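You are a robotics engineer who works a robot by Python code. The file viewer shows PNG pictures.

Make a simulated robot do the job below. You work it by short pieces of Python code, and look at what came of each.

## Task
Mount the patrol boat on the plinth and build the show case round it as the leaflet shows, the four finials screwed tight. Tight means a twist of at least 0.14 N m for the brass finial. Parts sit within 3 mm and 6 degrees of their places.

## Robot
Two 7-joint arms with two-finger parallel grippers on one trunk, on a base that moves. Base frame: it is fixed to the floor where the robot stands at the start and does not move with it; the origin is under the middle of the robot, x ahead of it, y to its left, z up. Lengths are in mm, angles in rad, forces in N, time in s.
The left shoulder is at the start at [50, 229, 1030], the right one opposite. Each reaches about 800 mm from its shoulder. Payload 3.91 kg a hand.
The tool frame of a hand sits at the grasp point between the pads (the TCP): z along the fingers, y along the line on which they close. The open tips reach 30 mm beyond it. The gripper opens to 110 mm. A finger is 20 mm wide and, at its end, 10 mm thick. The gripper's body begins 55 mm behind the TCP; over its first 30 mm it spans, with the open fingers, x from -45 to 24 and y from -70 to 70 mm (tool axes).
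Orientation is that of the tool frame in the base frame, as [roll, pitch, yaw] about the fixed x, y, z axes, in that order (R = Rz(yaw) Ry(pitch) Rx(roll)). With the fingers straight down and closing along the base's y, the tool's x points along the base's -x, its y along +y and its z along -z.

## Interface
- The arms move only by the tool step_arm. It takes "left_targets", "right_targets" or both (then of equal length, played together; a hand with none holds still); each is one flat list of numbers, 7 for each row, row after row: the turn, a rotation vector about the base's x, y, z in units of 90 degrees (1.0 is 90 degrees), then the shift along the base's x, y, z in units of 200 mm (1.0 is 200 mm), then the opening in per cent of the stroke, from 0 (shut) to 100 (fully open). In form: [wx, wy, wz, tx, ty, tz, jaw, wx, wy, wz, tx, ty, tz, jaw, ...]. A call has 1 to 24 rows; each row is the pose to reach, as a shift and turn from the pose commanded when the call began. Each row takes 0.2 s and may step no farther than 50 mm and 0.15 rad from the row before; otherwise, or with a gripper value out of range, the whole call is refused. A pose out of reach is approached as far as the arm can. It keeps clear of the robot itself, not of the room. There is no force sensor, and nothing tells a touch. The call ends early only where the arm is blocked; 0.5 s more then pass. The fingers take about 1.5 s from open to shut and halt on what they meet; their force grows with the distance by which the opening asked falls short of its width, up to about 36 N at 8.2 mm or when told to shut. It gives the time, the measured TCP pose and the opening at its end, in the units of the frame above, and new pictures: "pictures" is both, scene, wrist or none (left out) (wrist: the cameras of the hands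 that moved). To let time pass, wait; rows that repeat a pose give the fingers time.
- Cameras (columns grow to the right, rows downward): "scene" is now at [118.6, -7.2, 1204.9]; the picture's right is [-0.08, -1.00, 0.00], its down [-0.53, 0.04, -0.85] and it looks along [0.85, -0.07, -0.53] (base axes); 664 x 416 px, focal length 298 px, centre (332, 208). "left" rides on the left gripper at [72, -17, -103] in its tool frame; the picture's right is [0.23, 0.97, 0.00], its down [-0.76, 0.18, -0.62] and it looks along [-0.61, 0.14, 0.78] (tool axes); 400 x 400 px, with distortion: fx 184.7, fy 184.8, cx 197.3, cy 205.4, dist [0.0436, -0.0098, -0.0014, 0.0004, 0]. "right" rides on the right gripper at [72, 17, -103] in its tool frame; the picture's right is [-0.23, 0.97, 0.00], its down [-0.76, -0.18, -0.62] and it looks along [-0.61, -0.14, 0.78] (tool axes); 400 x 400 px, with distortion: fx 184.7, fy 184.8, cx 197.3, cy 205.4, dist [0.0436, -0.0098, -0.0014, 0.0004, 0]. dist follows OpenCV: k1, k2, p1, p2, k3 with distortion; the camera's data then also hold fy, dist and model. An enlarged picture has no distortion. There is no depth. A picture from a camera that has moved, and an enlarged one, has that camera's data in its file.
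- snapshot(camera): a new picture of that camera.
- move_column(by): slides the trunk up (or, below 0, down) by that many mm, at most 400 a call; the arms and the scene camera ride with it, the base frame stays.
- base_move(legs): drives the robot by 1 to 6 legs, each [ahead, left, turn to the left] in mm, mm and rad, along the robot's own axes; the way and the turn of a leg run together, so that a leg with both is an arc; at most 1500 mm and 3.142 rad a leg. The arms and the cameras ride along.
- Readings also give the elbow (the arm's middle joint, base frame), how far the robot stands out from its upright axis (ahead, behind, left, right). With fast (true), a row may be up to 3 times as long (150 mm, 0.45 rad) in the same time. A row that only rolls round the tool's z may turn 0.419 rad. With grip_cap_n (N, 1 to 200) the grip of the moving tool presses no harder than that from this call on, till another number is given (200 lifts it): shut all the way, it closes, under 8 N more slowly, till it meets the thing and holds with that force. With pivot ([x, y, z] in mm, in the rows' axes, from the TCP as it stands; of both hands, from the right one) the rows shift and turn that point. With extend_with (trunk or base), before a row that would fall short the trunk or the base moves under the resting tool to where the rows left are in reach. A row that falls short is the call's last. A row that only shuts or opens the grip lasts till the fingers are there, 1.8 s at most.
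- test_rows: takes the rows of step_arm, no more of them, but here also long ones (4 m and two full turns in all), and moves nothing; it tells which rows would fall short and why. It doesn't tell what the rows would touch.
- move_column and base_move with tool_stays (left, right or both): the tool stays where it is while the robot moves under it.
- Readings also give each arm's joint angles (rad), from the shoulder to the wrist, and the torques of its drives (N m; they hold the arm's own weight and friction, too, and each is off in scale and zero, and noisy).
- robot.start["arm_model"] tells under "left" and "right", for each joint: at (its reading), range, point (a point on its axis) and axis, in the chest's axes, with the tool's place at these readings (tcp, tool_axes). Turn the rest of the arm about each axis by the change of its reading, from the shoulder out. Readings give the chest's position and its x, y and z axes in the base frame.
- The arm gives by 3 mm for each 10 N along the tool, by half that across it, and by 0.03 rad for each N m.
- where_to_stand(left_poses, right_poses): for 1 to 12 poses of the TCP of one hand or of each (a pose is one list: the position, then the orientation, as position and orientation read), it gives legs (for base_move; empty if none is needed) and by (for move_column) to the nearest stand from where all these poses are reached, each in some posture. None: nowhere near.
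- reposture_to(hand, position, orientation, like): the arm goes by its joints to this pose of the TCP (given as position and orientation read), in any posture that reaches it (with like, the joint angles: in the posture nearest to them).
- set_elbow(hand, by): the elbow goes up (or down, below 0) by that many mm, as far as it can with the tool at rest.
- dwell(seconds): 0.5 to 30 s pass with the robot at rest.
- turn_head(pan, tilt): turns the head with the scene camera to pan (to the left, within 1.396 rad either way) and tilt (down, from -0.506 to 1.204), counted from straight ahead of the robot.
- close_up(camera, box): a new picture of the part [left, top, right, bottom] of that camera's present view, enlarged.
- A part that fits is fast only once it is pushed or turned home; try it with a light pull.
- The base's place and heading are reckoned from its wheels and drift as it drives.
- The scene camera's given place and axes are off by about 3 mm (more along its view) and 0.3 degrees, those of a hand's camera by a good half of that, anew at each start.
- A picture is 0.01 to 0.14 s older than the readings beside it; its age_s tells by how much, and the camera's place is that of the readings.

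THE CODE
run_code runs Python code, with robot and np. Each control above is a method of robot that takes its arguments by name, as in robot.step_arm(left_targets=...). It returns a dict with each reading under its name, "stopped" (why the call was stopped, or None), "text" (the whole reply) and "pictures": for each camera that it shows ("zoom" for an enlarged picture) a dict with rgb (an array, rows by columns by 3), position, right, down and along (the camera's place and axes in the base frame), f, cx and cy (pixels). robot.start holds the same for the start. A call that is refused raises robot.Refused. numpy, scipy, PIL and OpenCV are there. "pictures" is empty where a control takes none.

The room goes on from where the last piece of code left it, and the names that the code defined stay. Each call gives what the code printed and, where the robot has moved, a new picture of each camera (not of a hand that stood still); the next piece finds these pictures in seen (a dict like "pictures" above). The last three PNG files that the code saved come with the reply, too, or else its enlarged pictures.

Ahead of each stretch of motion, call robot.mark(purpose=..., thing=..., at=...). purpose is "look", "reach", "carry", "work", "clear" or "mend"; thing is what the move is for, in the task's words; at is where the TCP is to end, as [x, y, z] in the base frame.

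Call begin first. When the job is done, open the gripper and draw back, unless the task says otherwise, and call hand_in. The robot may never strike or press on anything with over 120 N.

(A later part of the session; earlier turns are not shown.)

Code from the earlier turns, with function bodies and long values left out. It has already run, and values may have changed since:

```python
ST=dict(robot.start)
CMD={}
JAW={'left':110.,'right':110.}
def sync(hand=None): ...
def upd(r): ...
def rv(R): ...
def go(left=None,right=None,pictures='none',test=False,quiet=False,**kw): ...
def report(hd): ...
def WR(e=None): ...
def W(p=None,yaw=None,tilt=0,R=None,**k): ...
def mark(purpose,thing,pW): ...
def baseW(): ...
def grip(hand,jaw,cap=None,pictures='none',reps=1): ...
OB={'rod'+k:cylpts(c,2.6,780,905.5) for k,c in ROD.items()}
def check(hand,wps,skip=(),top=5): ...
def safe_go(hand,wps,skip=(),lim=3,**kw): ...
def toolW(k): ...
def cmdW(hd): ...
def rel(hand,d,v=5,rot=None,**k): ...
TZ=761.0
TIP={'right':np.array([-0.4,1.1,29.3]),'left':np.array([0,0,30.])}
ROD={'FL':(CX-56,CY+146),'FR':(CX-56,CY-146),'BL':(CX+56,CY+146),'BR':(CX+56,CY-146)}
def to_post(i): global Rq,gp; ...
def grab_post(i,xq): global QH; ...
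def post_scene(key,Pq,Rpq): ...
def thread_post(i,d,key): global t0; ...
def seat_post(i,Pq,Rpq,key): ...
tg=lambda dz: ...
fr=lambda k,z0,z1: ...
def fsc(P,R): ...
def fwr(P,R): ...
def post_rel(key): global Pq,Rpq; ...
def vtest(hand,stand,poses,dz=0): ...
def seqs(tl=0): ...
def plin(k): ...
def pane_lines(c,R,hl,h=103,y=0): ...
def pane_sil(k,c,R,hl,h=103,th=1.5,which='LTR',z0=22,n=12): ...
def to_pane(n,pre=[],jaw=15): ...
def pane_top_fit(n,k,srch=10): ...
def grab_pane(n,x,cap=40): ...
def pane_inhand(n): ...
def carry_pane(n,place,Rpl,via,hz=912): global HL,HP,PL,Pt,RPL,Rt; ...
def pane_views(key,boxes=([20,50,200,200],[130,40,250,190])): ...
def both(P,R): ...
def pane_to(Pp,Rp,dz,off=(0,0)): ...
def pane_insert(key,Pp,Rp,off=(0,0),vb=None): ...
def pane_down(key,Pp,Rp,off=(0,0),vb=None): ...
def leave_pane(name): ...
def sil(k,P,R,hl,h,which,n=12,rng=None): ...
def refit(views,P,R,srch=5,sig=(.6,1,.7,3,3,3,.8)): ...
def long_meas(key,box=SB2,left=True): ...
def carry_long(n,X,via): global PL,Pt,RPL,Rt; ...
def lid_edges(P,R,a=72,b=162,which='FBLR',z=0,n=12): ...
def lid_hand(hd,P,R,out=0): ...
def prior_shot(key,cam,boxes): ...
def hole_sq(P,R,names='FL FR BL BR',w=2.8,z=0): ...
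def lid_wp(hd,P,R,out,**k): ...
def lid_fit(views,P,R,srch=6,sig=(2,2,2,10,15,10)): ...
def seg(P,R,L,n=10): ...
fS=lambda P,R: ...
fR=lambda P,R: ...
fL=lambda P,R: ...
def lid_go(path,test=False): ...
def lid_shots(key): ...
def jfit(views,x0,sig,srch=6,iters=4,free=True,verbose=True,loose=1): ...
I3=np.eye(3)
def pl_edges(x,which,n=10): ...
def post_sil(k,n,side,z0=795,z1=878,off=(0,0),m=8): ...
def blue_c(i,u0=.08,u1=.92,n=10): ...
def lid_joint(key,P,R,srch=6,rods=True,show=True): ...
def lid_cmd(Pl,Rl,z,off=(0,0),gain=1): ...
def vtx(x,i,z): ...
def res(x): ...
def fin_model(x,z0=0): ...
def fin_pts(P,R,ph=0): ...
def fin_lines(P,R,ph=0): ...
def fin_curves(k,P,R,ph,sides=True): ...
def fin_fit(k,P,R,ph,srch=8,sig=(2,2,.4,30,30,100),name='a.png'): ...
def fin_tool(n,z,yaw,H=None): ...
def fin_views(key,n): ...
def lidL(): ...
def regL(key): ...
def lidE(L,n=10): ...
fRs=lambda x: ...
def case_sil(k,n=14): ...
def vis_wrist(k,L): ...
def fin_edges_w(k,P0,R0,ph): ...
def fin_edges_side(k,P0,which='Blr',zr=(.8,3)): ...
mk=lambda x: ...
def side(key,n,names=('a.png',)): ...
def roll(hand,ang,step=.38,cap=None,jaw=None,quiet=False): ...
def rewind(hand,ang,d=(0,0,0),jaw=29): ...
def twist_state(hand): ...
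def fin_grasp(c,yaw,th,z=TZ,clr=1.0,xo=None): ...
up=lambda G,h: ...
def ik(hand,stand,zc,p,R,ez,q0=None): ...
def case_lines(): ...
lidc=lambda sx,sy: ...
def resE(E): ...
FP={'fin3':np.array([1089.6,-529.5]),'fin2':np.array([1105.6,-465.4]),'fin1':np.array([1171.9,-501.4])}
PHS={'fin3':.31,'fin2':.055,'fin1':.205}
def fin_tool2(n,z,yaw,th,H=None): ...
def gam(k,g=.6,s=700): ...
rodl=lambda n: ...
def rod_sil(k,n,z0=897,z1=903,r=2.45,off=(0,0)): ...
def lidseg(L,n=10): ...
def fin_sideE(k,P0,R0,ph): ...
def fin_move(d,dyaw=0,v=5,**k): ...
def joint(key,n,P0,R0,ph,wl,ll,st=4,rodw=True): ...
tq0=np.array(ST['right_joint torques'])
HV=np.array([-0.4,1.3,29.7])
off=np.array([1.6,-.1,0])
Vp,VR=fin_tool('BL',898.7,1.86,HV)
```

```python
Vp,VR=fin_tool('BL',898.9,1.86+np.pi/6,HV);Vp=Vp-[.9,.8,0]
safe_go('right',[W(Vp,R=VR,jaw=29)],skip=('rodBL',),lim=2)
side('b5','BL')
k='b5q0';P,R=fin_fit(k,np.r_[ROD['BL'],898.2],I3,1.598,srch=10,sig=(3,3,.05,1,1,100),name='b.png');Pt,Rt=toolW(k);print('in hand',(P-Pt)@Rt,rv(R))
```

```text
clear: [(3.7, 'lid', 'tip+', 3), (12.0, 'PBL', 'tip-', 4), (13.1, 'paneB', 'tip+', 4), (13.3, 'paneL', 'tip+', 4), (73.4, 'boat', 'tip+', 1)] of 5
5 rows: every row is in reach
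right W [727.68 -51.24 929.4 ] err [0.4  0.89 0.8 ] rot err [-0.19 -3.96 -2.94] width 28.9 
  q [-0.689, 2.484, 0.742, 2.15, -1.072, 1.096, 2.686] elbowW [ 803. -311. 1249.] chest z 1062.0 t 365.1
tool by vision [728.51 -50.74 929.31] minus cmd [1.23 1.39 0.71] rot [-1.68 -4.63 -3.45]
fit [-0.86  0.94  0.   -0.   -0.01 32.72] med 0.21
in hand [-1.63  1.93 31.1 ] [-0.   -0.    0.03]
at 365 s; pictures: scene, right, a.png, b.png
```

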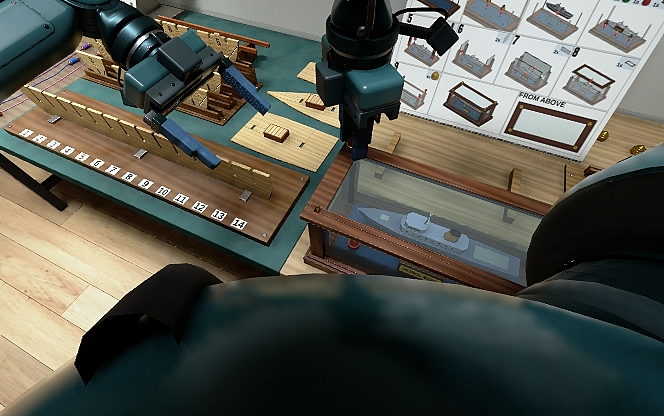

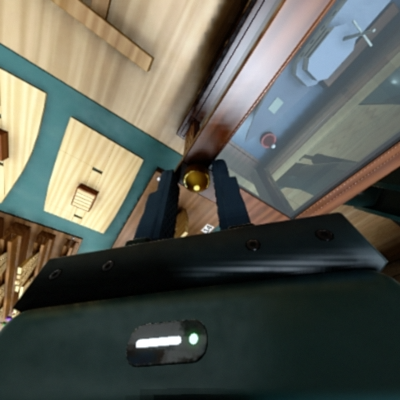

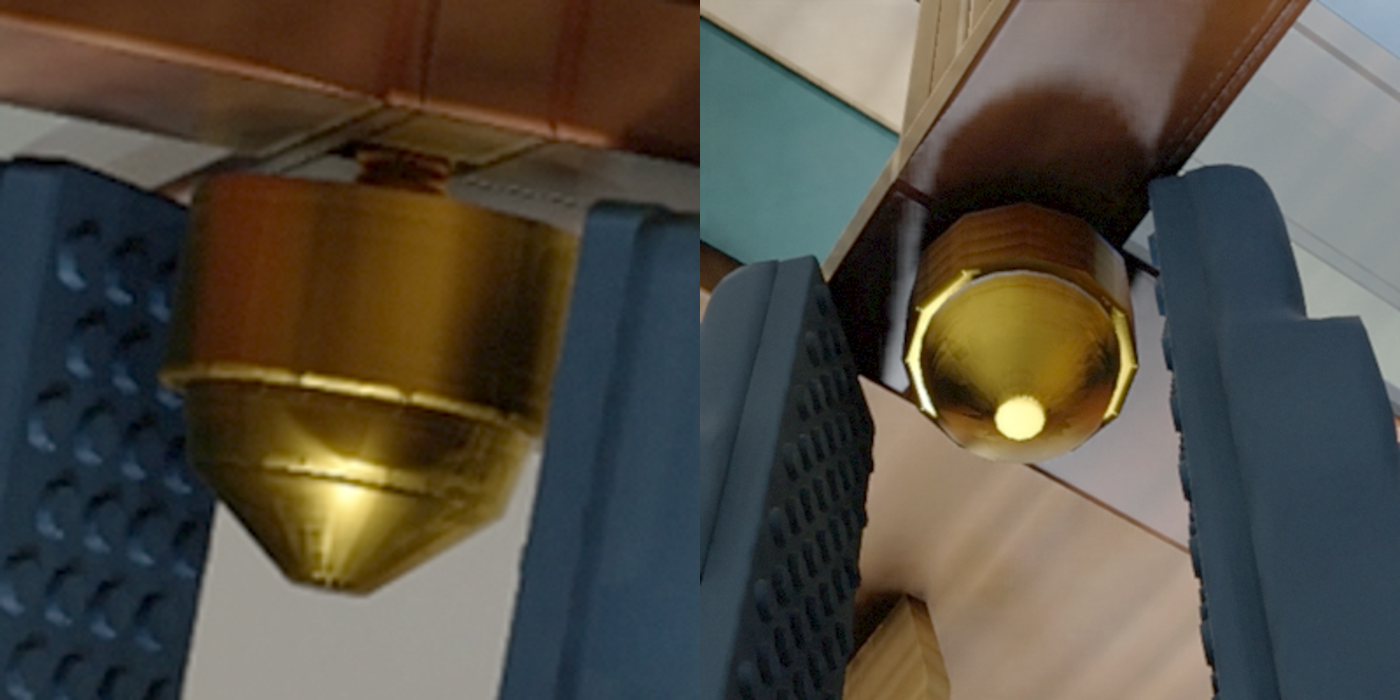

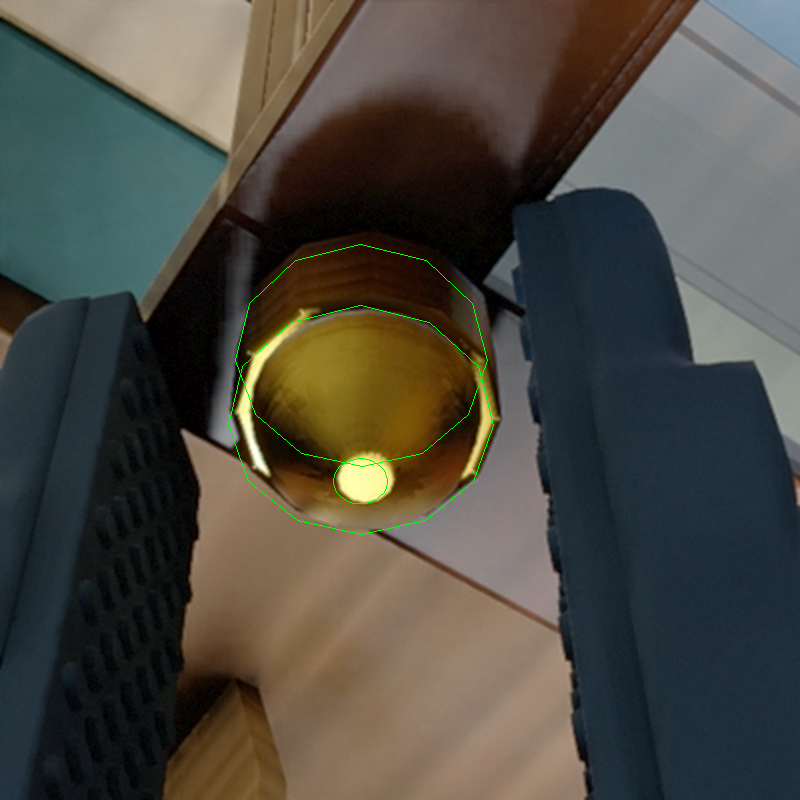

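```python
roll('right',-10*np.pi/6,step=.41)
side('b6','BL')
k='b6q0';P,R=fin_fit(k,np.r_[ROD['BL'],898.2],I3,1.598,srch=8,sig=(3,3,.05,1,1,100),name='b.png');Pt,Rt=toolW(k);print('in hand',(P-Pt)@Rt,rv(R),TIP['right'])
```

```text
right W [727.56 -51.3  929.3 ] err [0.27 0.83 0.7 ] rot err [-1.35  2.99  1.25] width 28.9 
  q [-0.941, 2.33, 1.047, 2.15, -1.23, 1.318, -2.452] elbowW [ 841. -320. 1185.] chest z 1062.5 t 368.3
  q7 -2.452 tau7 0.07
tool by vision [729.15 -50.68 928.78] minus cmd [1.87 1.45 0.18] rot [-1.39  2.8   1.46]
fit [ 0.71  1.01  0.   -0.16  0.08  0.02] med 0.37
in hand [ 0.58  1.26 30.58] [-0.  0.  0.] [-0.4  1.1 29.3]
at 368 s; pictures: scene, right, a.png, b.png
```

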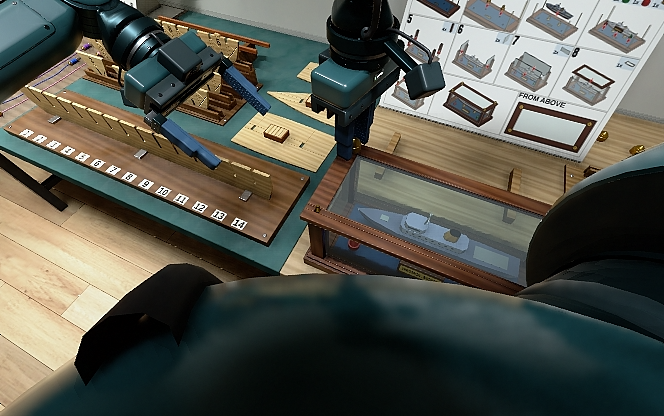

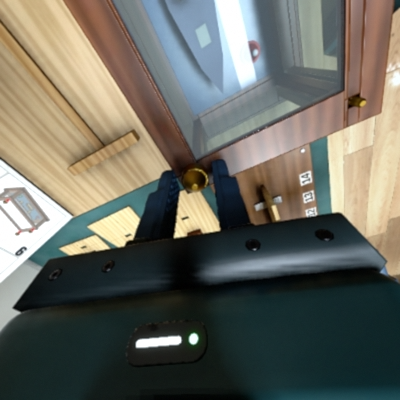

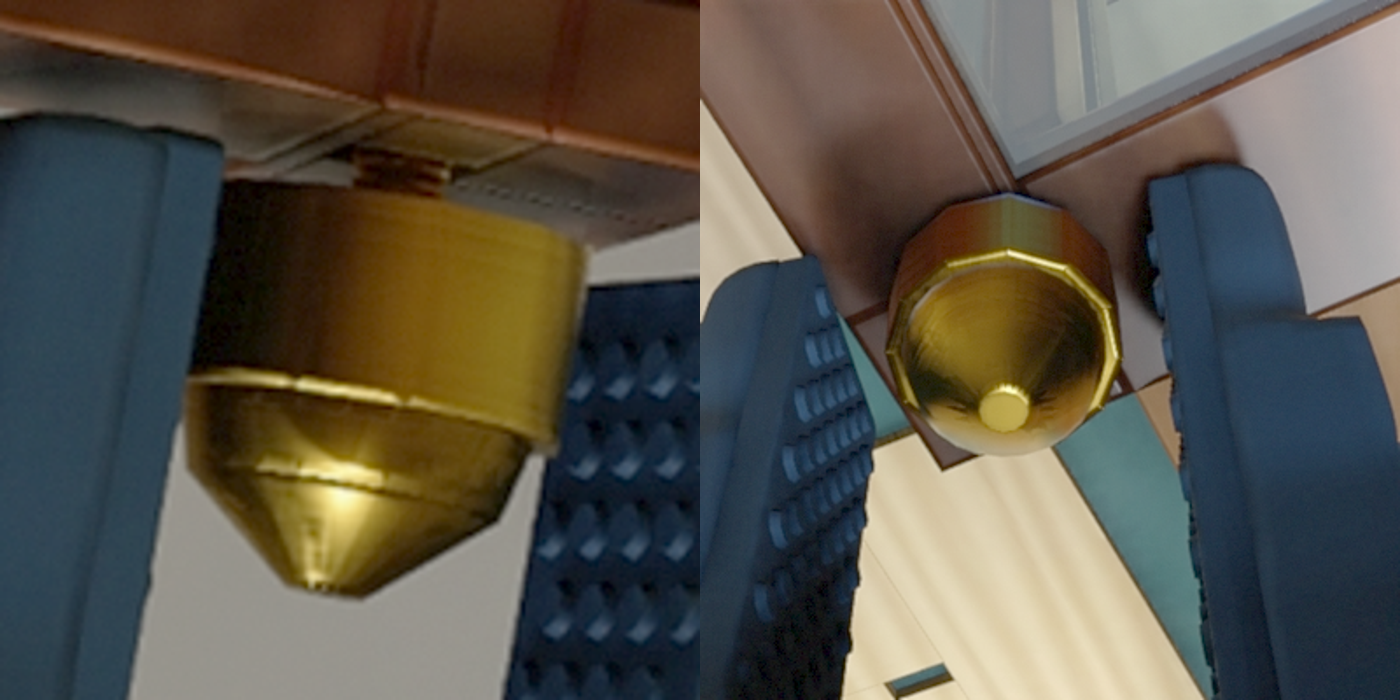

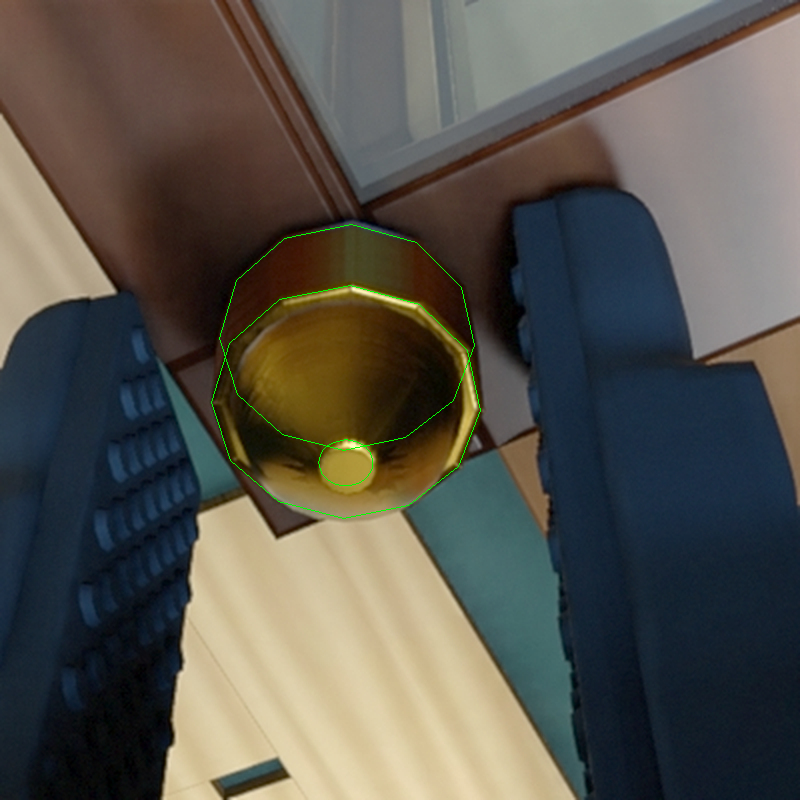

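```python
rel('right',[-.7,-.8,-1.4],v=4)
grip('right',0,cap=12)
roll('right',10*np.pi/6,cap=12);twist_state('right')
side('b7','BL')
```

```text
right W [728.39 -52.62 927.4 ] err [1.81 0.31 0.2 ] rot err [-2.31  3.22 -3.75] width 28.9 
  q [-0.942, 2.328, 1.044, 2.154, -1.234, 1.314, -2.447] elbowW [ 841. -324. 1185.] chest z 1062.5 t 368.8
right W [728.01 -52.5  927.5 ] err [1.43 0.43 0.3 ] rot err [ 0.1   4.7  -3.75] width 19.8 
  q [-0.942, 2.328, 1.045, 2.155, -1.234, 1.314, -2.445] elbowW [ 841. -324. 1185.] chest z 1062.5 t 370.0
right W [726.47 -52.74 925.2 ] err [-0.12  0.19 -2.  ] rot err [-0.26 -1.13 -4.94] width 19.8 
  q [-0.693, 2.477, 0.747, 2.157, -1.079, 1.098, 2.693] elbowW [ 802. -313. 1246.] chest z 1061.0 t 373.4
  q7 2.693 tau7 0.1
  lag mrad -4.9 tau7 0.1 width 19.8 q7 2.693
tool by vision [727.15 -51.06 925.72] minus cmd [ 0.56  1.87 -1.48] rot [-0.38 -2.53 -4.6 ]
at 373 s; pictures: scene, right, a.png
```

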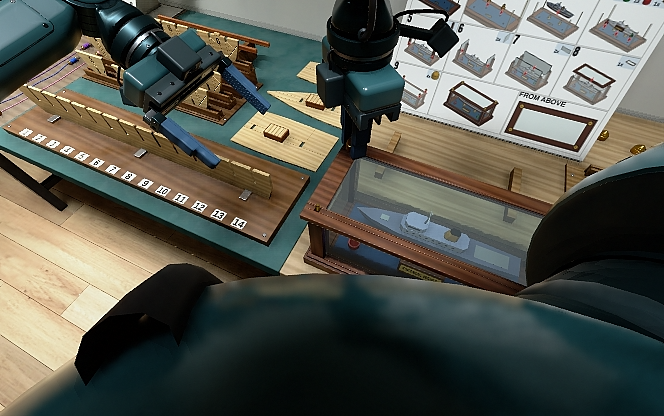

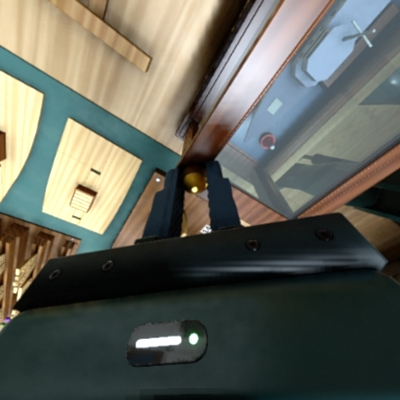

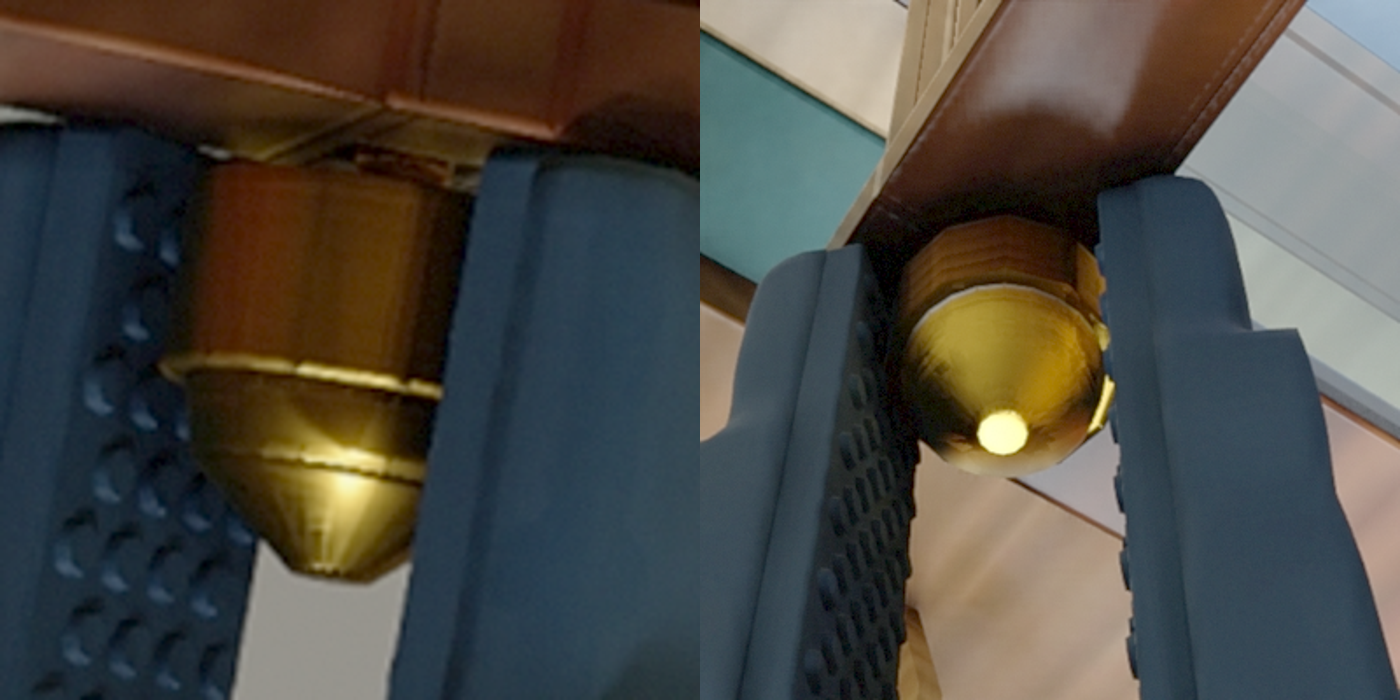

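```python
def roll_ok(hand,ang,step=.41):
    n=int(np.ceil(abs(ang)/step))+1;ax=CMD[hand][1][:,2]
    t=robot.test_rows(**{hand+'_targets':[float(v) for u in np.linspace(0,ang,n+1)[1:] for v in(*(ax*u/(np.pi/2)),0,0,0,JAW[hand]/1.1)]})['text']
    return 'every row' in t
def open_shift(d=(0,0,0),jaw=29):
    d=WR()@np.array(d,float);rows=[0,0,0,0,0,0,jaw/1.1]+([0,0,0,*(d/200),jaw/1.1] if np.linalg.norm(d)>0 else [])
    r=upd(robot.step_arm(right_targets=[float(v) for v in rows]));CMD['right']=(CMD['right'][0]+d,CMD['right'][1]);JAW['right']=jaw;assert not r['stopped'],r['text']
def stroke(d=(0,0,0),n=11,fwd=None,cap=12):
    open_shift(d)
    while not roll_ok('right',-n*np.pi/6): n-=1
    r=roll('right',-n*np.pi/6,step=.41,quiet=True);assert not r['stopped']
    grip('right',0,cap=cap)
    a=n*np.pi/6 if fwd is None else fwd
    r=roll('right',a,cap=cap);twist_state('right');return a
TOT=10*np.pi/6
TOT+=stroke([0,0,1.3]);print(TOT)
side('b8','BL')
```

```text
q7 -2.969 tau7 0.07
right W [727.54 -52.98 928.7 ] err [ 0.96 -0.05  0.2 ] rot err [-1.02  3.44 -1.34] width 19.6 
  q [-0.955, 2.323, 1.065, 2.154, -1.237, 1.328, -2.967] elbowW [ 842. -322. 1184.] chest z 1061.8 t 378.8
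right W [726.81 -52.64 927.5 ] err [ 0.23  0.29 -1.  ] rot err [ 0.43 -0.41 -5.94] width 19.6 
  q [-0.698, 2.47, 0.754, 2.159, -1.084, 1.101, 2.698] elbowW [ 809. -313. 1243.] chest z 1061.7 t 383.1
  q7 2.698 tau7 0.0
  lag mrad -5.9 tau7 0.0 width 19.6 q7 2.698
10.995574287564276
tool by vision [727.25 -51.55 927.02] minus cmd [ 0.67  1.38 -1.48] rot [ 0.74 -1.16 -5.54]
at 383 s; pictures: scene, a.png
```

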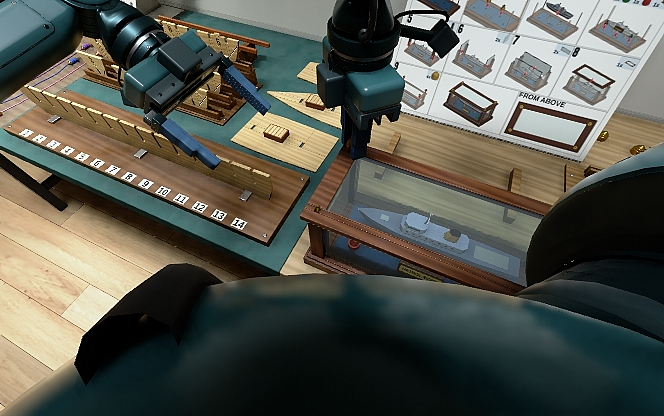

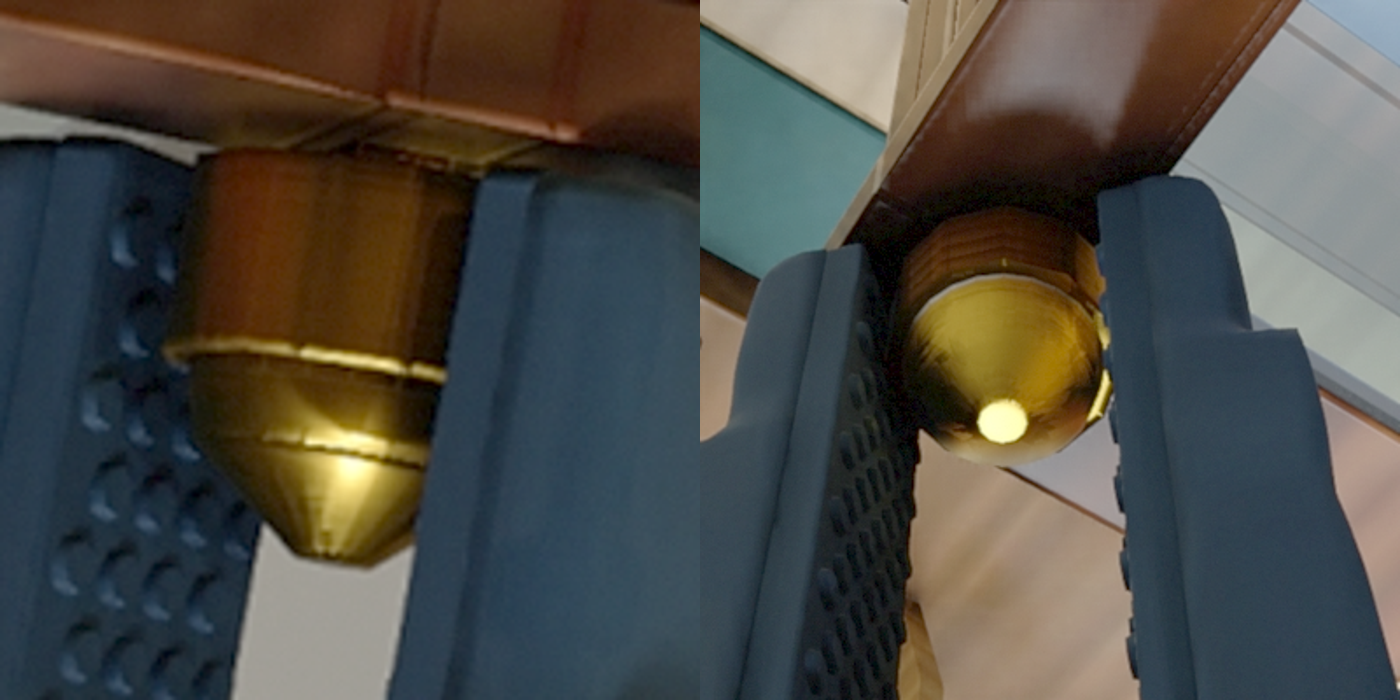

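```python
TOT+=stroke();print(TOT)
side('b9','BL')
```

```text
q7 -2.967 tau7 0.15
right W [728.21 -53.19 928.3 ] err [ 1.63 -0.26 -0.2 ] rot err [-2.43 -2.38 -3.34] width 20.3 
  q [-0.951, 2.323, 1.065, 2.154, -1.236, 1.332, -2.964] elbowW [ 842. -324. 1182.] chest z 1060.8 t 388.9
right W [727.73 -52.72 927.4 ] err [ 1.15  0.21 -1.1 ] rot err [ 2.53  0.35 -2.94] width 20.3 
  q [-0.702, 2.468, 0.752, 2.157, -1.087, 1.1, 2.695] elbowW [ 804. -314. 1242.] chest z 1062.8 t 392.7
  q7 2.695 tau7 0.1
  lag mrad -2.9 tau7 0.1 width 20.3 q7 2.695
16.755160819145562
tool by vision [727.81 -51.66 926.85] minus cmd [ 1.22  1.27 -1.65] rot [ 2.02 -0.35 -3.34]
at 393 s; pictures: scene, a.png
```

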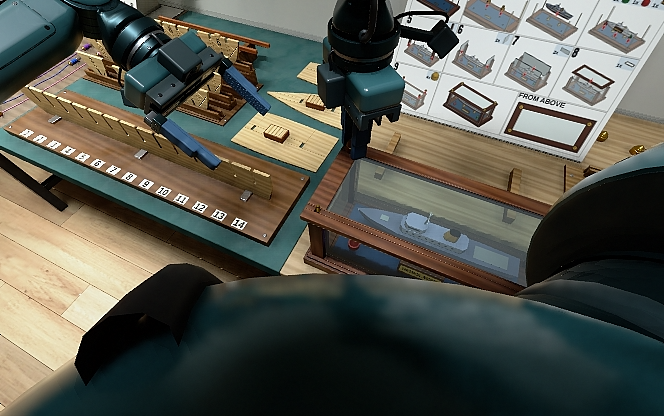

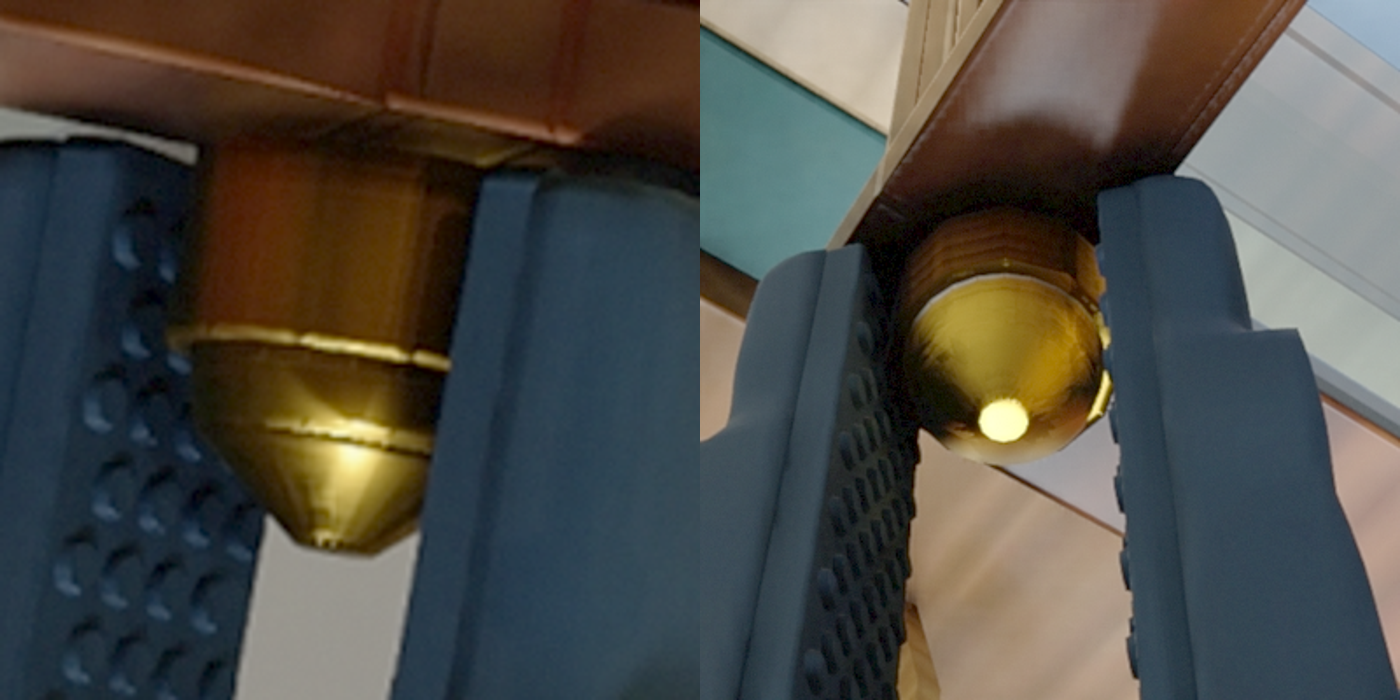

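```python
TOT+=stroke();print(TOT)
side('b10','BL')
```

```text
q7 -2.969 tau7 0.14
right W [727.21 -51.4  926.9 ] err [ 0.63  1.53 -1.6 ] rot err [-1.41  1.24  0.66] width 19.7 
  q [-0.949, 2.328, 1.054, 2.154, -1.239, 1.319, -2.969] elbowW [ 840. -322. 1183.] chest z 1063.2 t 397.8
right W [727.34 -51.65 926.5 ] err [ 0.76  1.28 -2.  ] rot err [ 1.63  2.59 -0.94] width 19.7 
  q [-0.702, 2.468, 0.754, 2.157, -1.082, 1.101, 2.691] elbowW [ 807. -314. 1246.] chest z 1062.3 t 402.0
  q7 2.691 tau7 0.02
  lag mrad -0.9 tau7 0.02 width 19.7 q7 2.691
22.51474735072685
tool by vision [727.62 -51.03 926.55] minus cmd [ 1.04  1.91 -1.95] rot [ 1.3   2.45 -1.03]
at 402 s; pictures: scene, a.png
```

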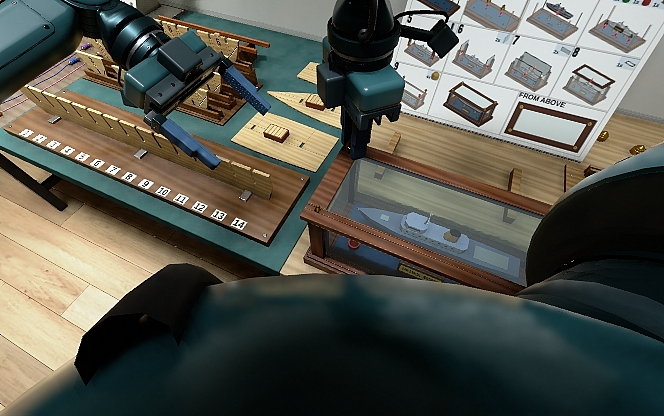

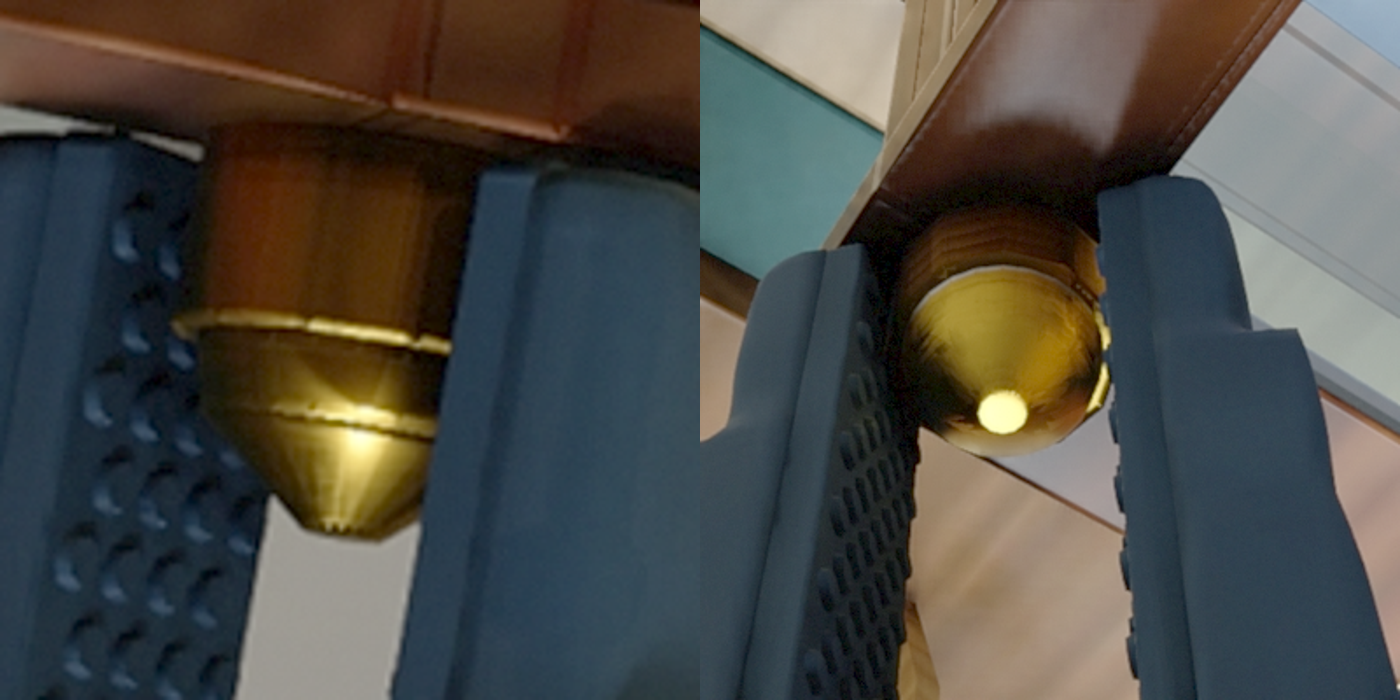

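```python
open_shift([0,0,0])
assert roll_ok('right',-11*np.pi/6);roll('right',-11*np.pi/6,step=.41,quiet=True)
grip('right',0,cap=200);twist_state('right')
LOG=[]
def tstep(a):
    global TOT
    roll('right',a,quiet=True);TOT+=a;e,t=twist_state('right');LOG.append((round(TOT,2),round(e,1),t,ST['right_width']));return e,t
tstep(1.5)
r=robot.snapshot(camera='right');print([k for k in r if k!='pictures'])
print([robot.snapshot(camera='right').get('right_joint torques',[0]*7)[6] for i in range(4)])
side('b11','BL')
```

```text
q7 -2.965 tau7 0.12
right W [726.33 -52.17 929.3 ] err [-0.25  0.76  0.8 ] rot err [-3.77 -4.87 -1.33] width 19.4 
  q [-0.948, 2.33, 1.058, 2.154, -1.237, 1.326, -2.965] elbowW [ 842. -322. 1186.] chest z 1062.0 t 407.4
  lag mrad -1.3 tau7 0.08 width 19.4 q7 -2.965
  q7 -1.506 tau7 0.13
  lag mrad -5.3 tau7 0.13 width 19.4 q7 -1.506
['stopped', 'text', 'taken']
[0, 0, 0, 0]
tool by vision [728.17 -52.13 928.79] minus cmd [1.58 0.8  0.29] rot [-3.14  4.38 -5.4 ]
at 409 s; pictures: scene, right, a.png
```

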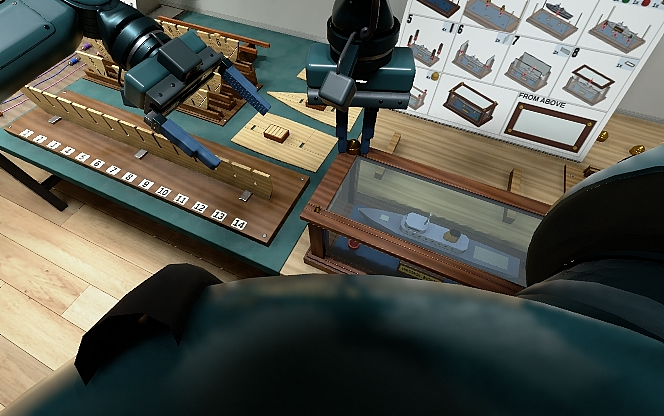

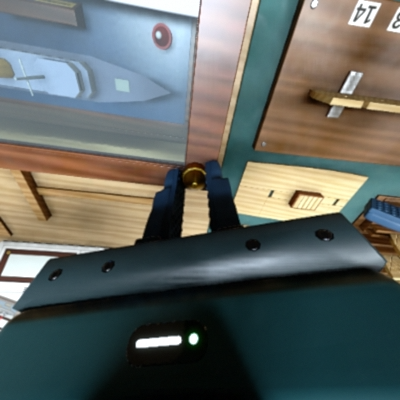

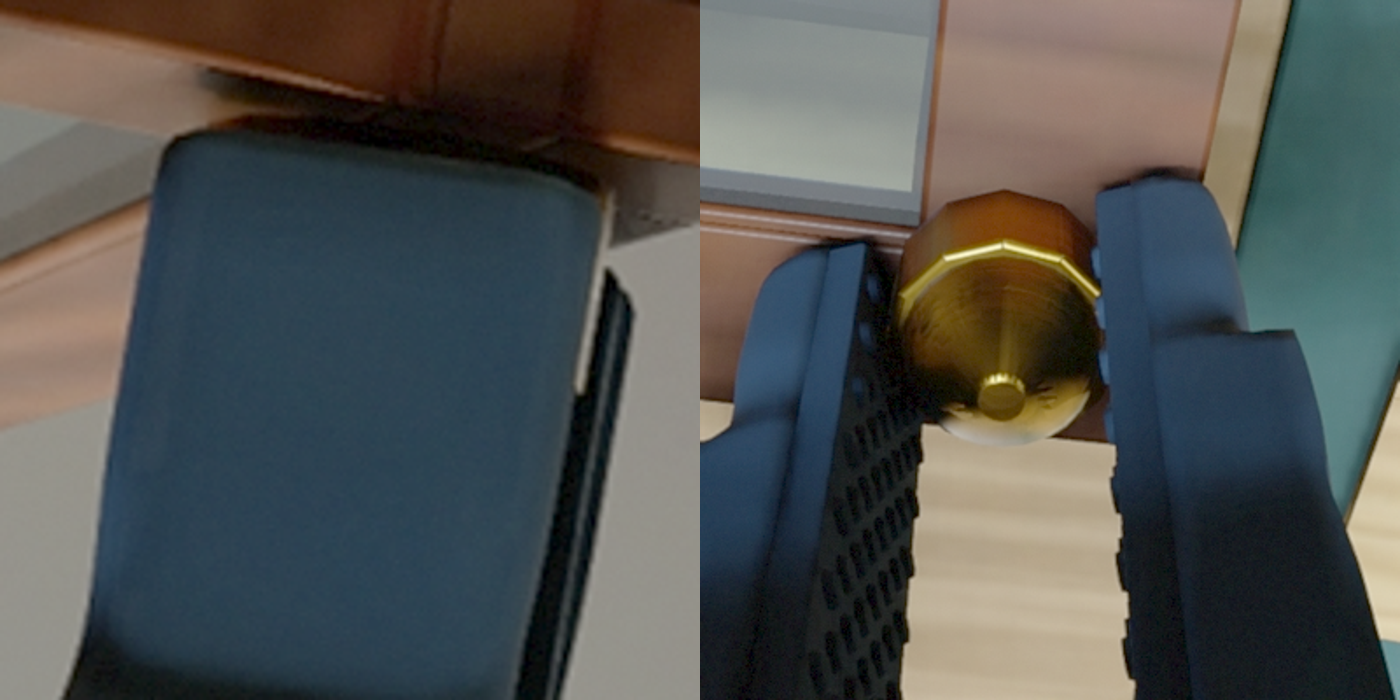

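```python
for a in (.8,.6,.5,.4):
    e,t=tstep(a)
    if t>=.3 or e>5: break
print(LOG);report('right')
side('b12','BL')
```

```text
q7 -0.745 tau7 0.25
  lag mrad -7.5 tau7 0.25 width 19.4 q7 -0.745
  q7 -0.127 tau7 0.21
  lag mrad -3.5 tau7 0.21 width 19.4 q7 -0.127
  q7 0.363 tau7 0.31
  lag mrad -2.5 tau7 0.31 width 19.4 q7 0.363
[(24.01, np.float64(-5.3), 0.13, 19.4), (24.81, np.float64(-7.5), 0.25, 19.4), (25.41, np.float64(-3.5), 0.21, 19.4), (25.91, np.float64(-2.5), 0.31, 19.4)]
right W [727.41 -52.41 927.5 ] err [ 0.83  0.52 -1.  ] rot err [-0.02  0.59 -2.53] width 19.4 
  q [-0.752, 2.426, 0.826, 2.155, -1.122, 1.162, 0.363] elbowW [ 813. -316. 1227.] chest z 1058.5 t 412.0
tool by vision [726.9  -52.83 927.88] minus cmd [ 0.31  0.1  -0.62] rot [ 0.71  1.06 -2.76]
at 412 s; pictures: scene, right, a.png
```

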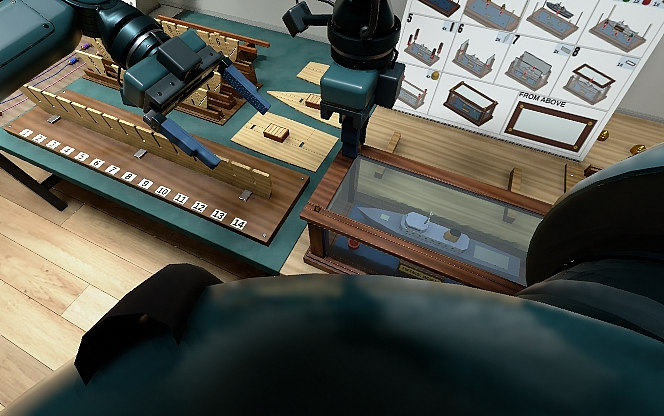

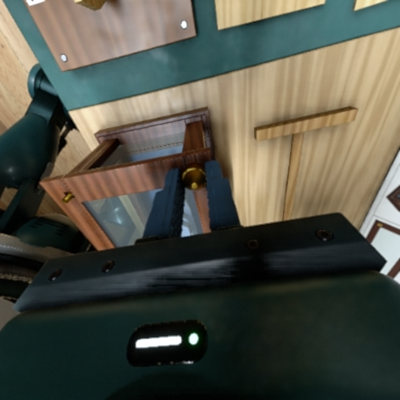

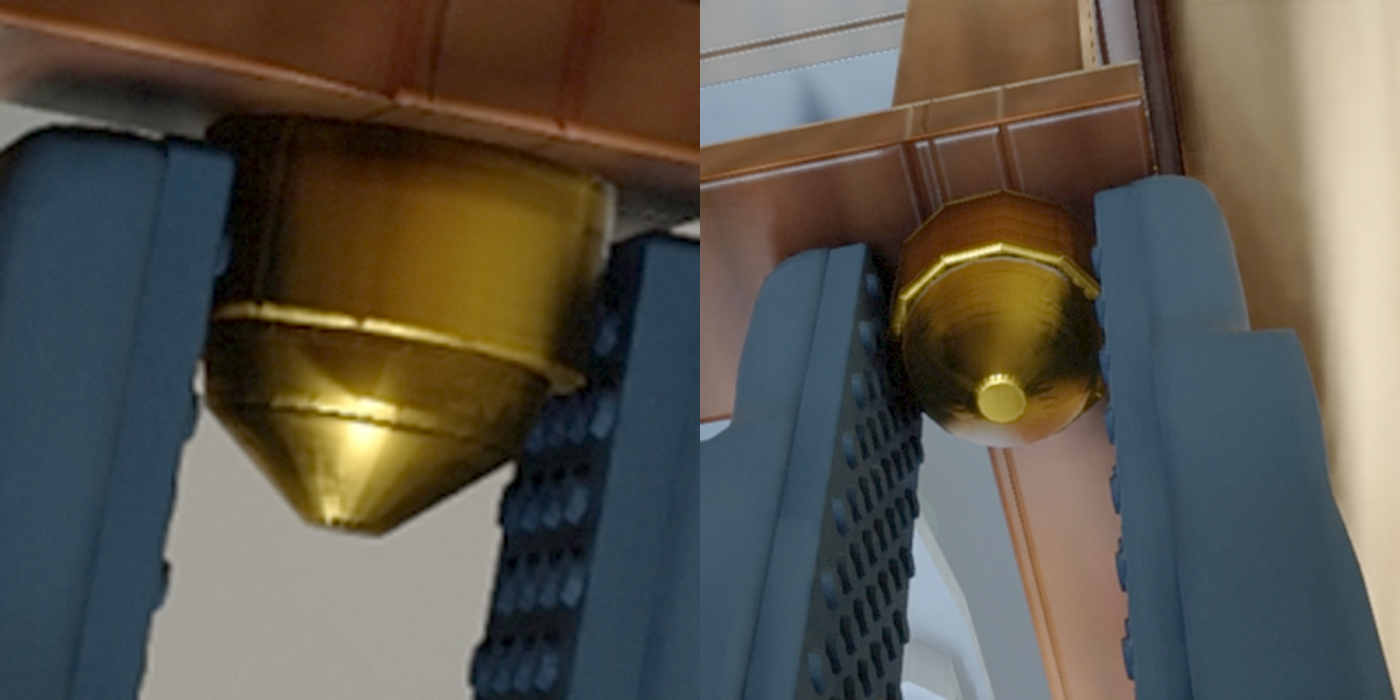

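```python
for a in (.35,.3):
    e,t=tstep(a)
    if t>=.45: break
print(LOG);report('right')
side('b13','BL')
```

```text
q7 0.712 tau7 0.36
  lag mrad 3.5 tau7 0.36 width 19.4 q7 0.712
  q7 1.005 tau7 0.33
  lag mrad 2.5 tau7 0.33 width 19.4 q7 1.005
[(24.01, np.float64(-5.3), 0.13, 19.4), (24.81, np.float64(-7.5), 0.25, 19.4), (25.41, np.float64(-3.5), 0.21, 19.4), (25.91, np.float64(-2.5), 0.31, 19.4), (26.26, np.float64(3.5), 0.36, 19.4), (26.56, np.float64(2.5), 0.33, 19.4)]
right W [727.13 -52.32 927.5 ] err [ 0.54  0.61 -1.  ] rot err [-0.92 -1.3   2.47] width 19.4 
  q [-0.742, 2.435, 0.808, 2.157, -1.117, 1.147, 1.005] elbowW [ 818. -316. 1233.] chest z 1062.6 t 413.1
tool by vision [726.92 -51.37 927.88] minus cmd [ 0.33  1.56 -0.62] rot [ 0.4  -0.58  1.93]
at 413 s; pictures: scene, right, a.png
```

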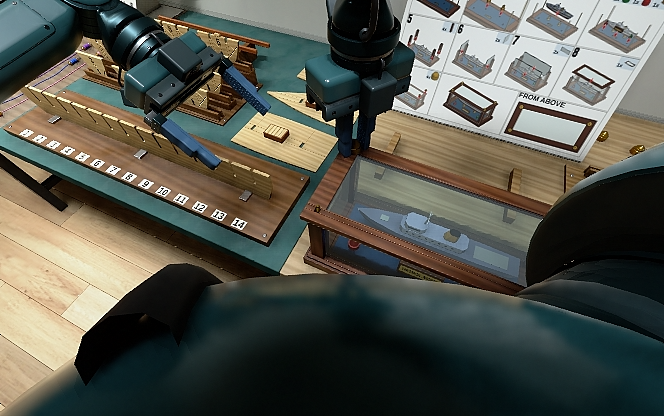

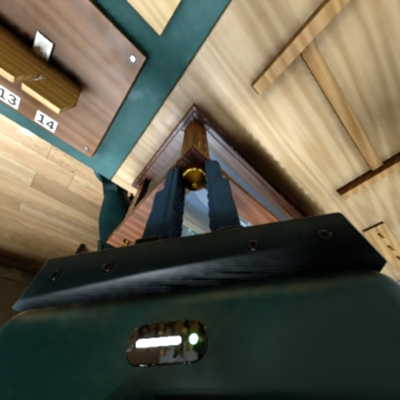

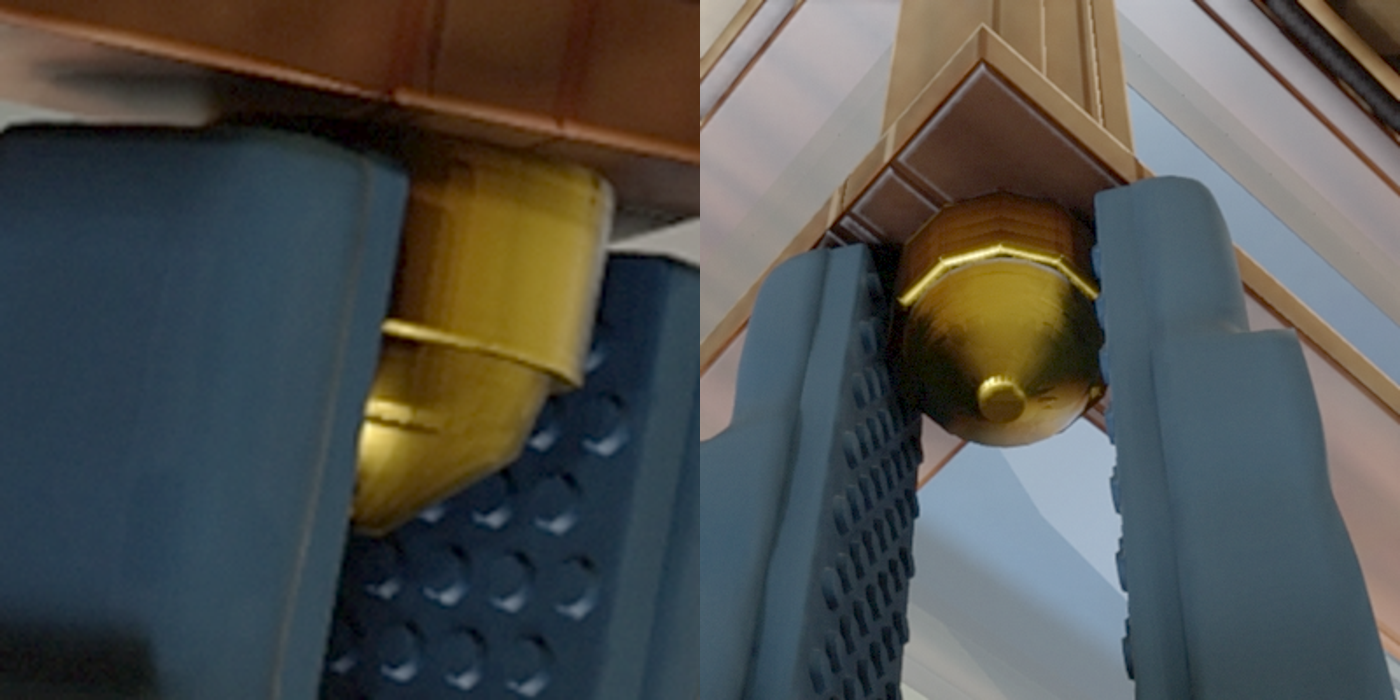

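```python
OB['finBL']=OB['finBR']+[0,292,0]
p0,R0=cmdW('right');yaw0=np.arctan2(-R0[1,0],-R0[0,0]);print(p0,yaw0)
G=fin_grasp(FP['fin2'],1.364,.33)
JAW['right']=31
wps=[W(p0+[0,0,32],v=18,jaw=31),W([850,-235,985],yaw=3.2,tilt=.12),W([1000,-500,950],yaw=1.95,tilt=.28),W(G[0]+[-12,-22,70],R=G[1]),W(G[0]+[-1,-1,20],R=G[1],v=20)]
check('right',wps,skip=('fin2','finBL','rodBL','lid'),top=7);go(right=wps,test=True);JAW['right']=0
```

```text
[726.58 -52.93 928.5 ] -2.19
clear: [(15.2, 'PBL', 'tip-', 0), (16.2, 'paneL', 'tip-', 0), (17.2, 'paneB', 'tip+', 0), (20.2, 'leaflet', 'block', 25), (21.8, 'table', 'tip-', 25), (44.9, 'fin3', 'tip-', 24), (46.9, 'wallB', 'body', 25)] of 26
26 rows: every row is in reach
at 413 s; pictures: scene
```

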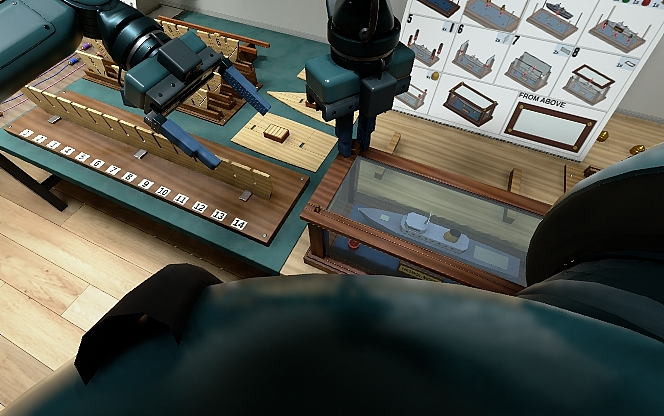

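```python
mark('clear','finial',p0+[0,0,32])
grip('right',31)
mark('reach','finial',G[0])
wps=[W(p0+[0,0,32],v=22,yaw=-2.33),W([850,-235,985],yaw=3.05,tilt=.12,w=.146,v=46),W([1000,-500,950],yaw=1.95,tilt=.28,w=.146,v=46),W(G[0]+[-12,-22,70],R=G[1],w=.146),W(G[0]+[-1,-1,20],R=G[1],v=22)]
safe_go('right',wps,skip=('fin2','finBL','rodBL','lid'))
e=prior_shot('f2h','right',([140,110,260,230],))
k='f2hq0';P,R=fin_fit(k,np.r_[FP['fin2'],TZ],I3,PHS['fin2'],srch=12,sig=(3,3,.05,1,1,100),name='a.png');print(P,rv(R))
Pt,Rt=toolW(k);print('need',fin_grasp(P,1.364,.33)[0]-Pt)
```

```text
right W [726.78 -52.1  928.6 ] err [0.19 0.83 0.1 ] rot err [ 0.7  -2.46  0.47] width 31.3 
  q [-0.744, 2.436, 0.81, 2.155, -1.117, 1.147, 1.009] elbowW [ 814. -316. 1231.] chest z 1062.6 t 413.7
clear: [(16.0, 'PBL', 'tip-', 0), (16.9, 'paneL', 'tip-', 0), (17.8, 'paneB', 'tip+', 0), (20.2, 'leaflet', 'block', 22), (21.8, 'table', 'tip-', 22)] of 23
23 rows: every row is in reach
right W [1104.48 -472.51  810.8 ] err [ 0.25  1.   -1.8 ] rot err [-4.61 -2.51 -1.5 ] width 31.3 
  q [-0.867, 1.536, 0.607, 0.784, -1.07, 1.307, 1.723] elbowW [ 795. -519. 1045.] chest z 1058.2 t 419.4
tool by vision [1104.92 -472.31  810.6 ] minus cmd [ 0.68  1.2  -2.  ] rot [-3.64 -2.1  -2.27]
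fit [ 0.09  0.23  0.   -0.05  0.02 -1.02] med 0.44
[1105.69 -465.17  761.  ] [-0.  0. -0.]
need [  0.4    0.03 -18.  ]
at 419 s; pictures: scene, right, a.png
```

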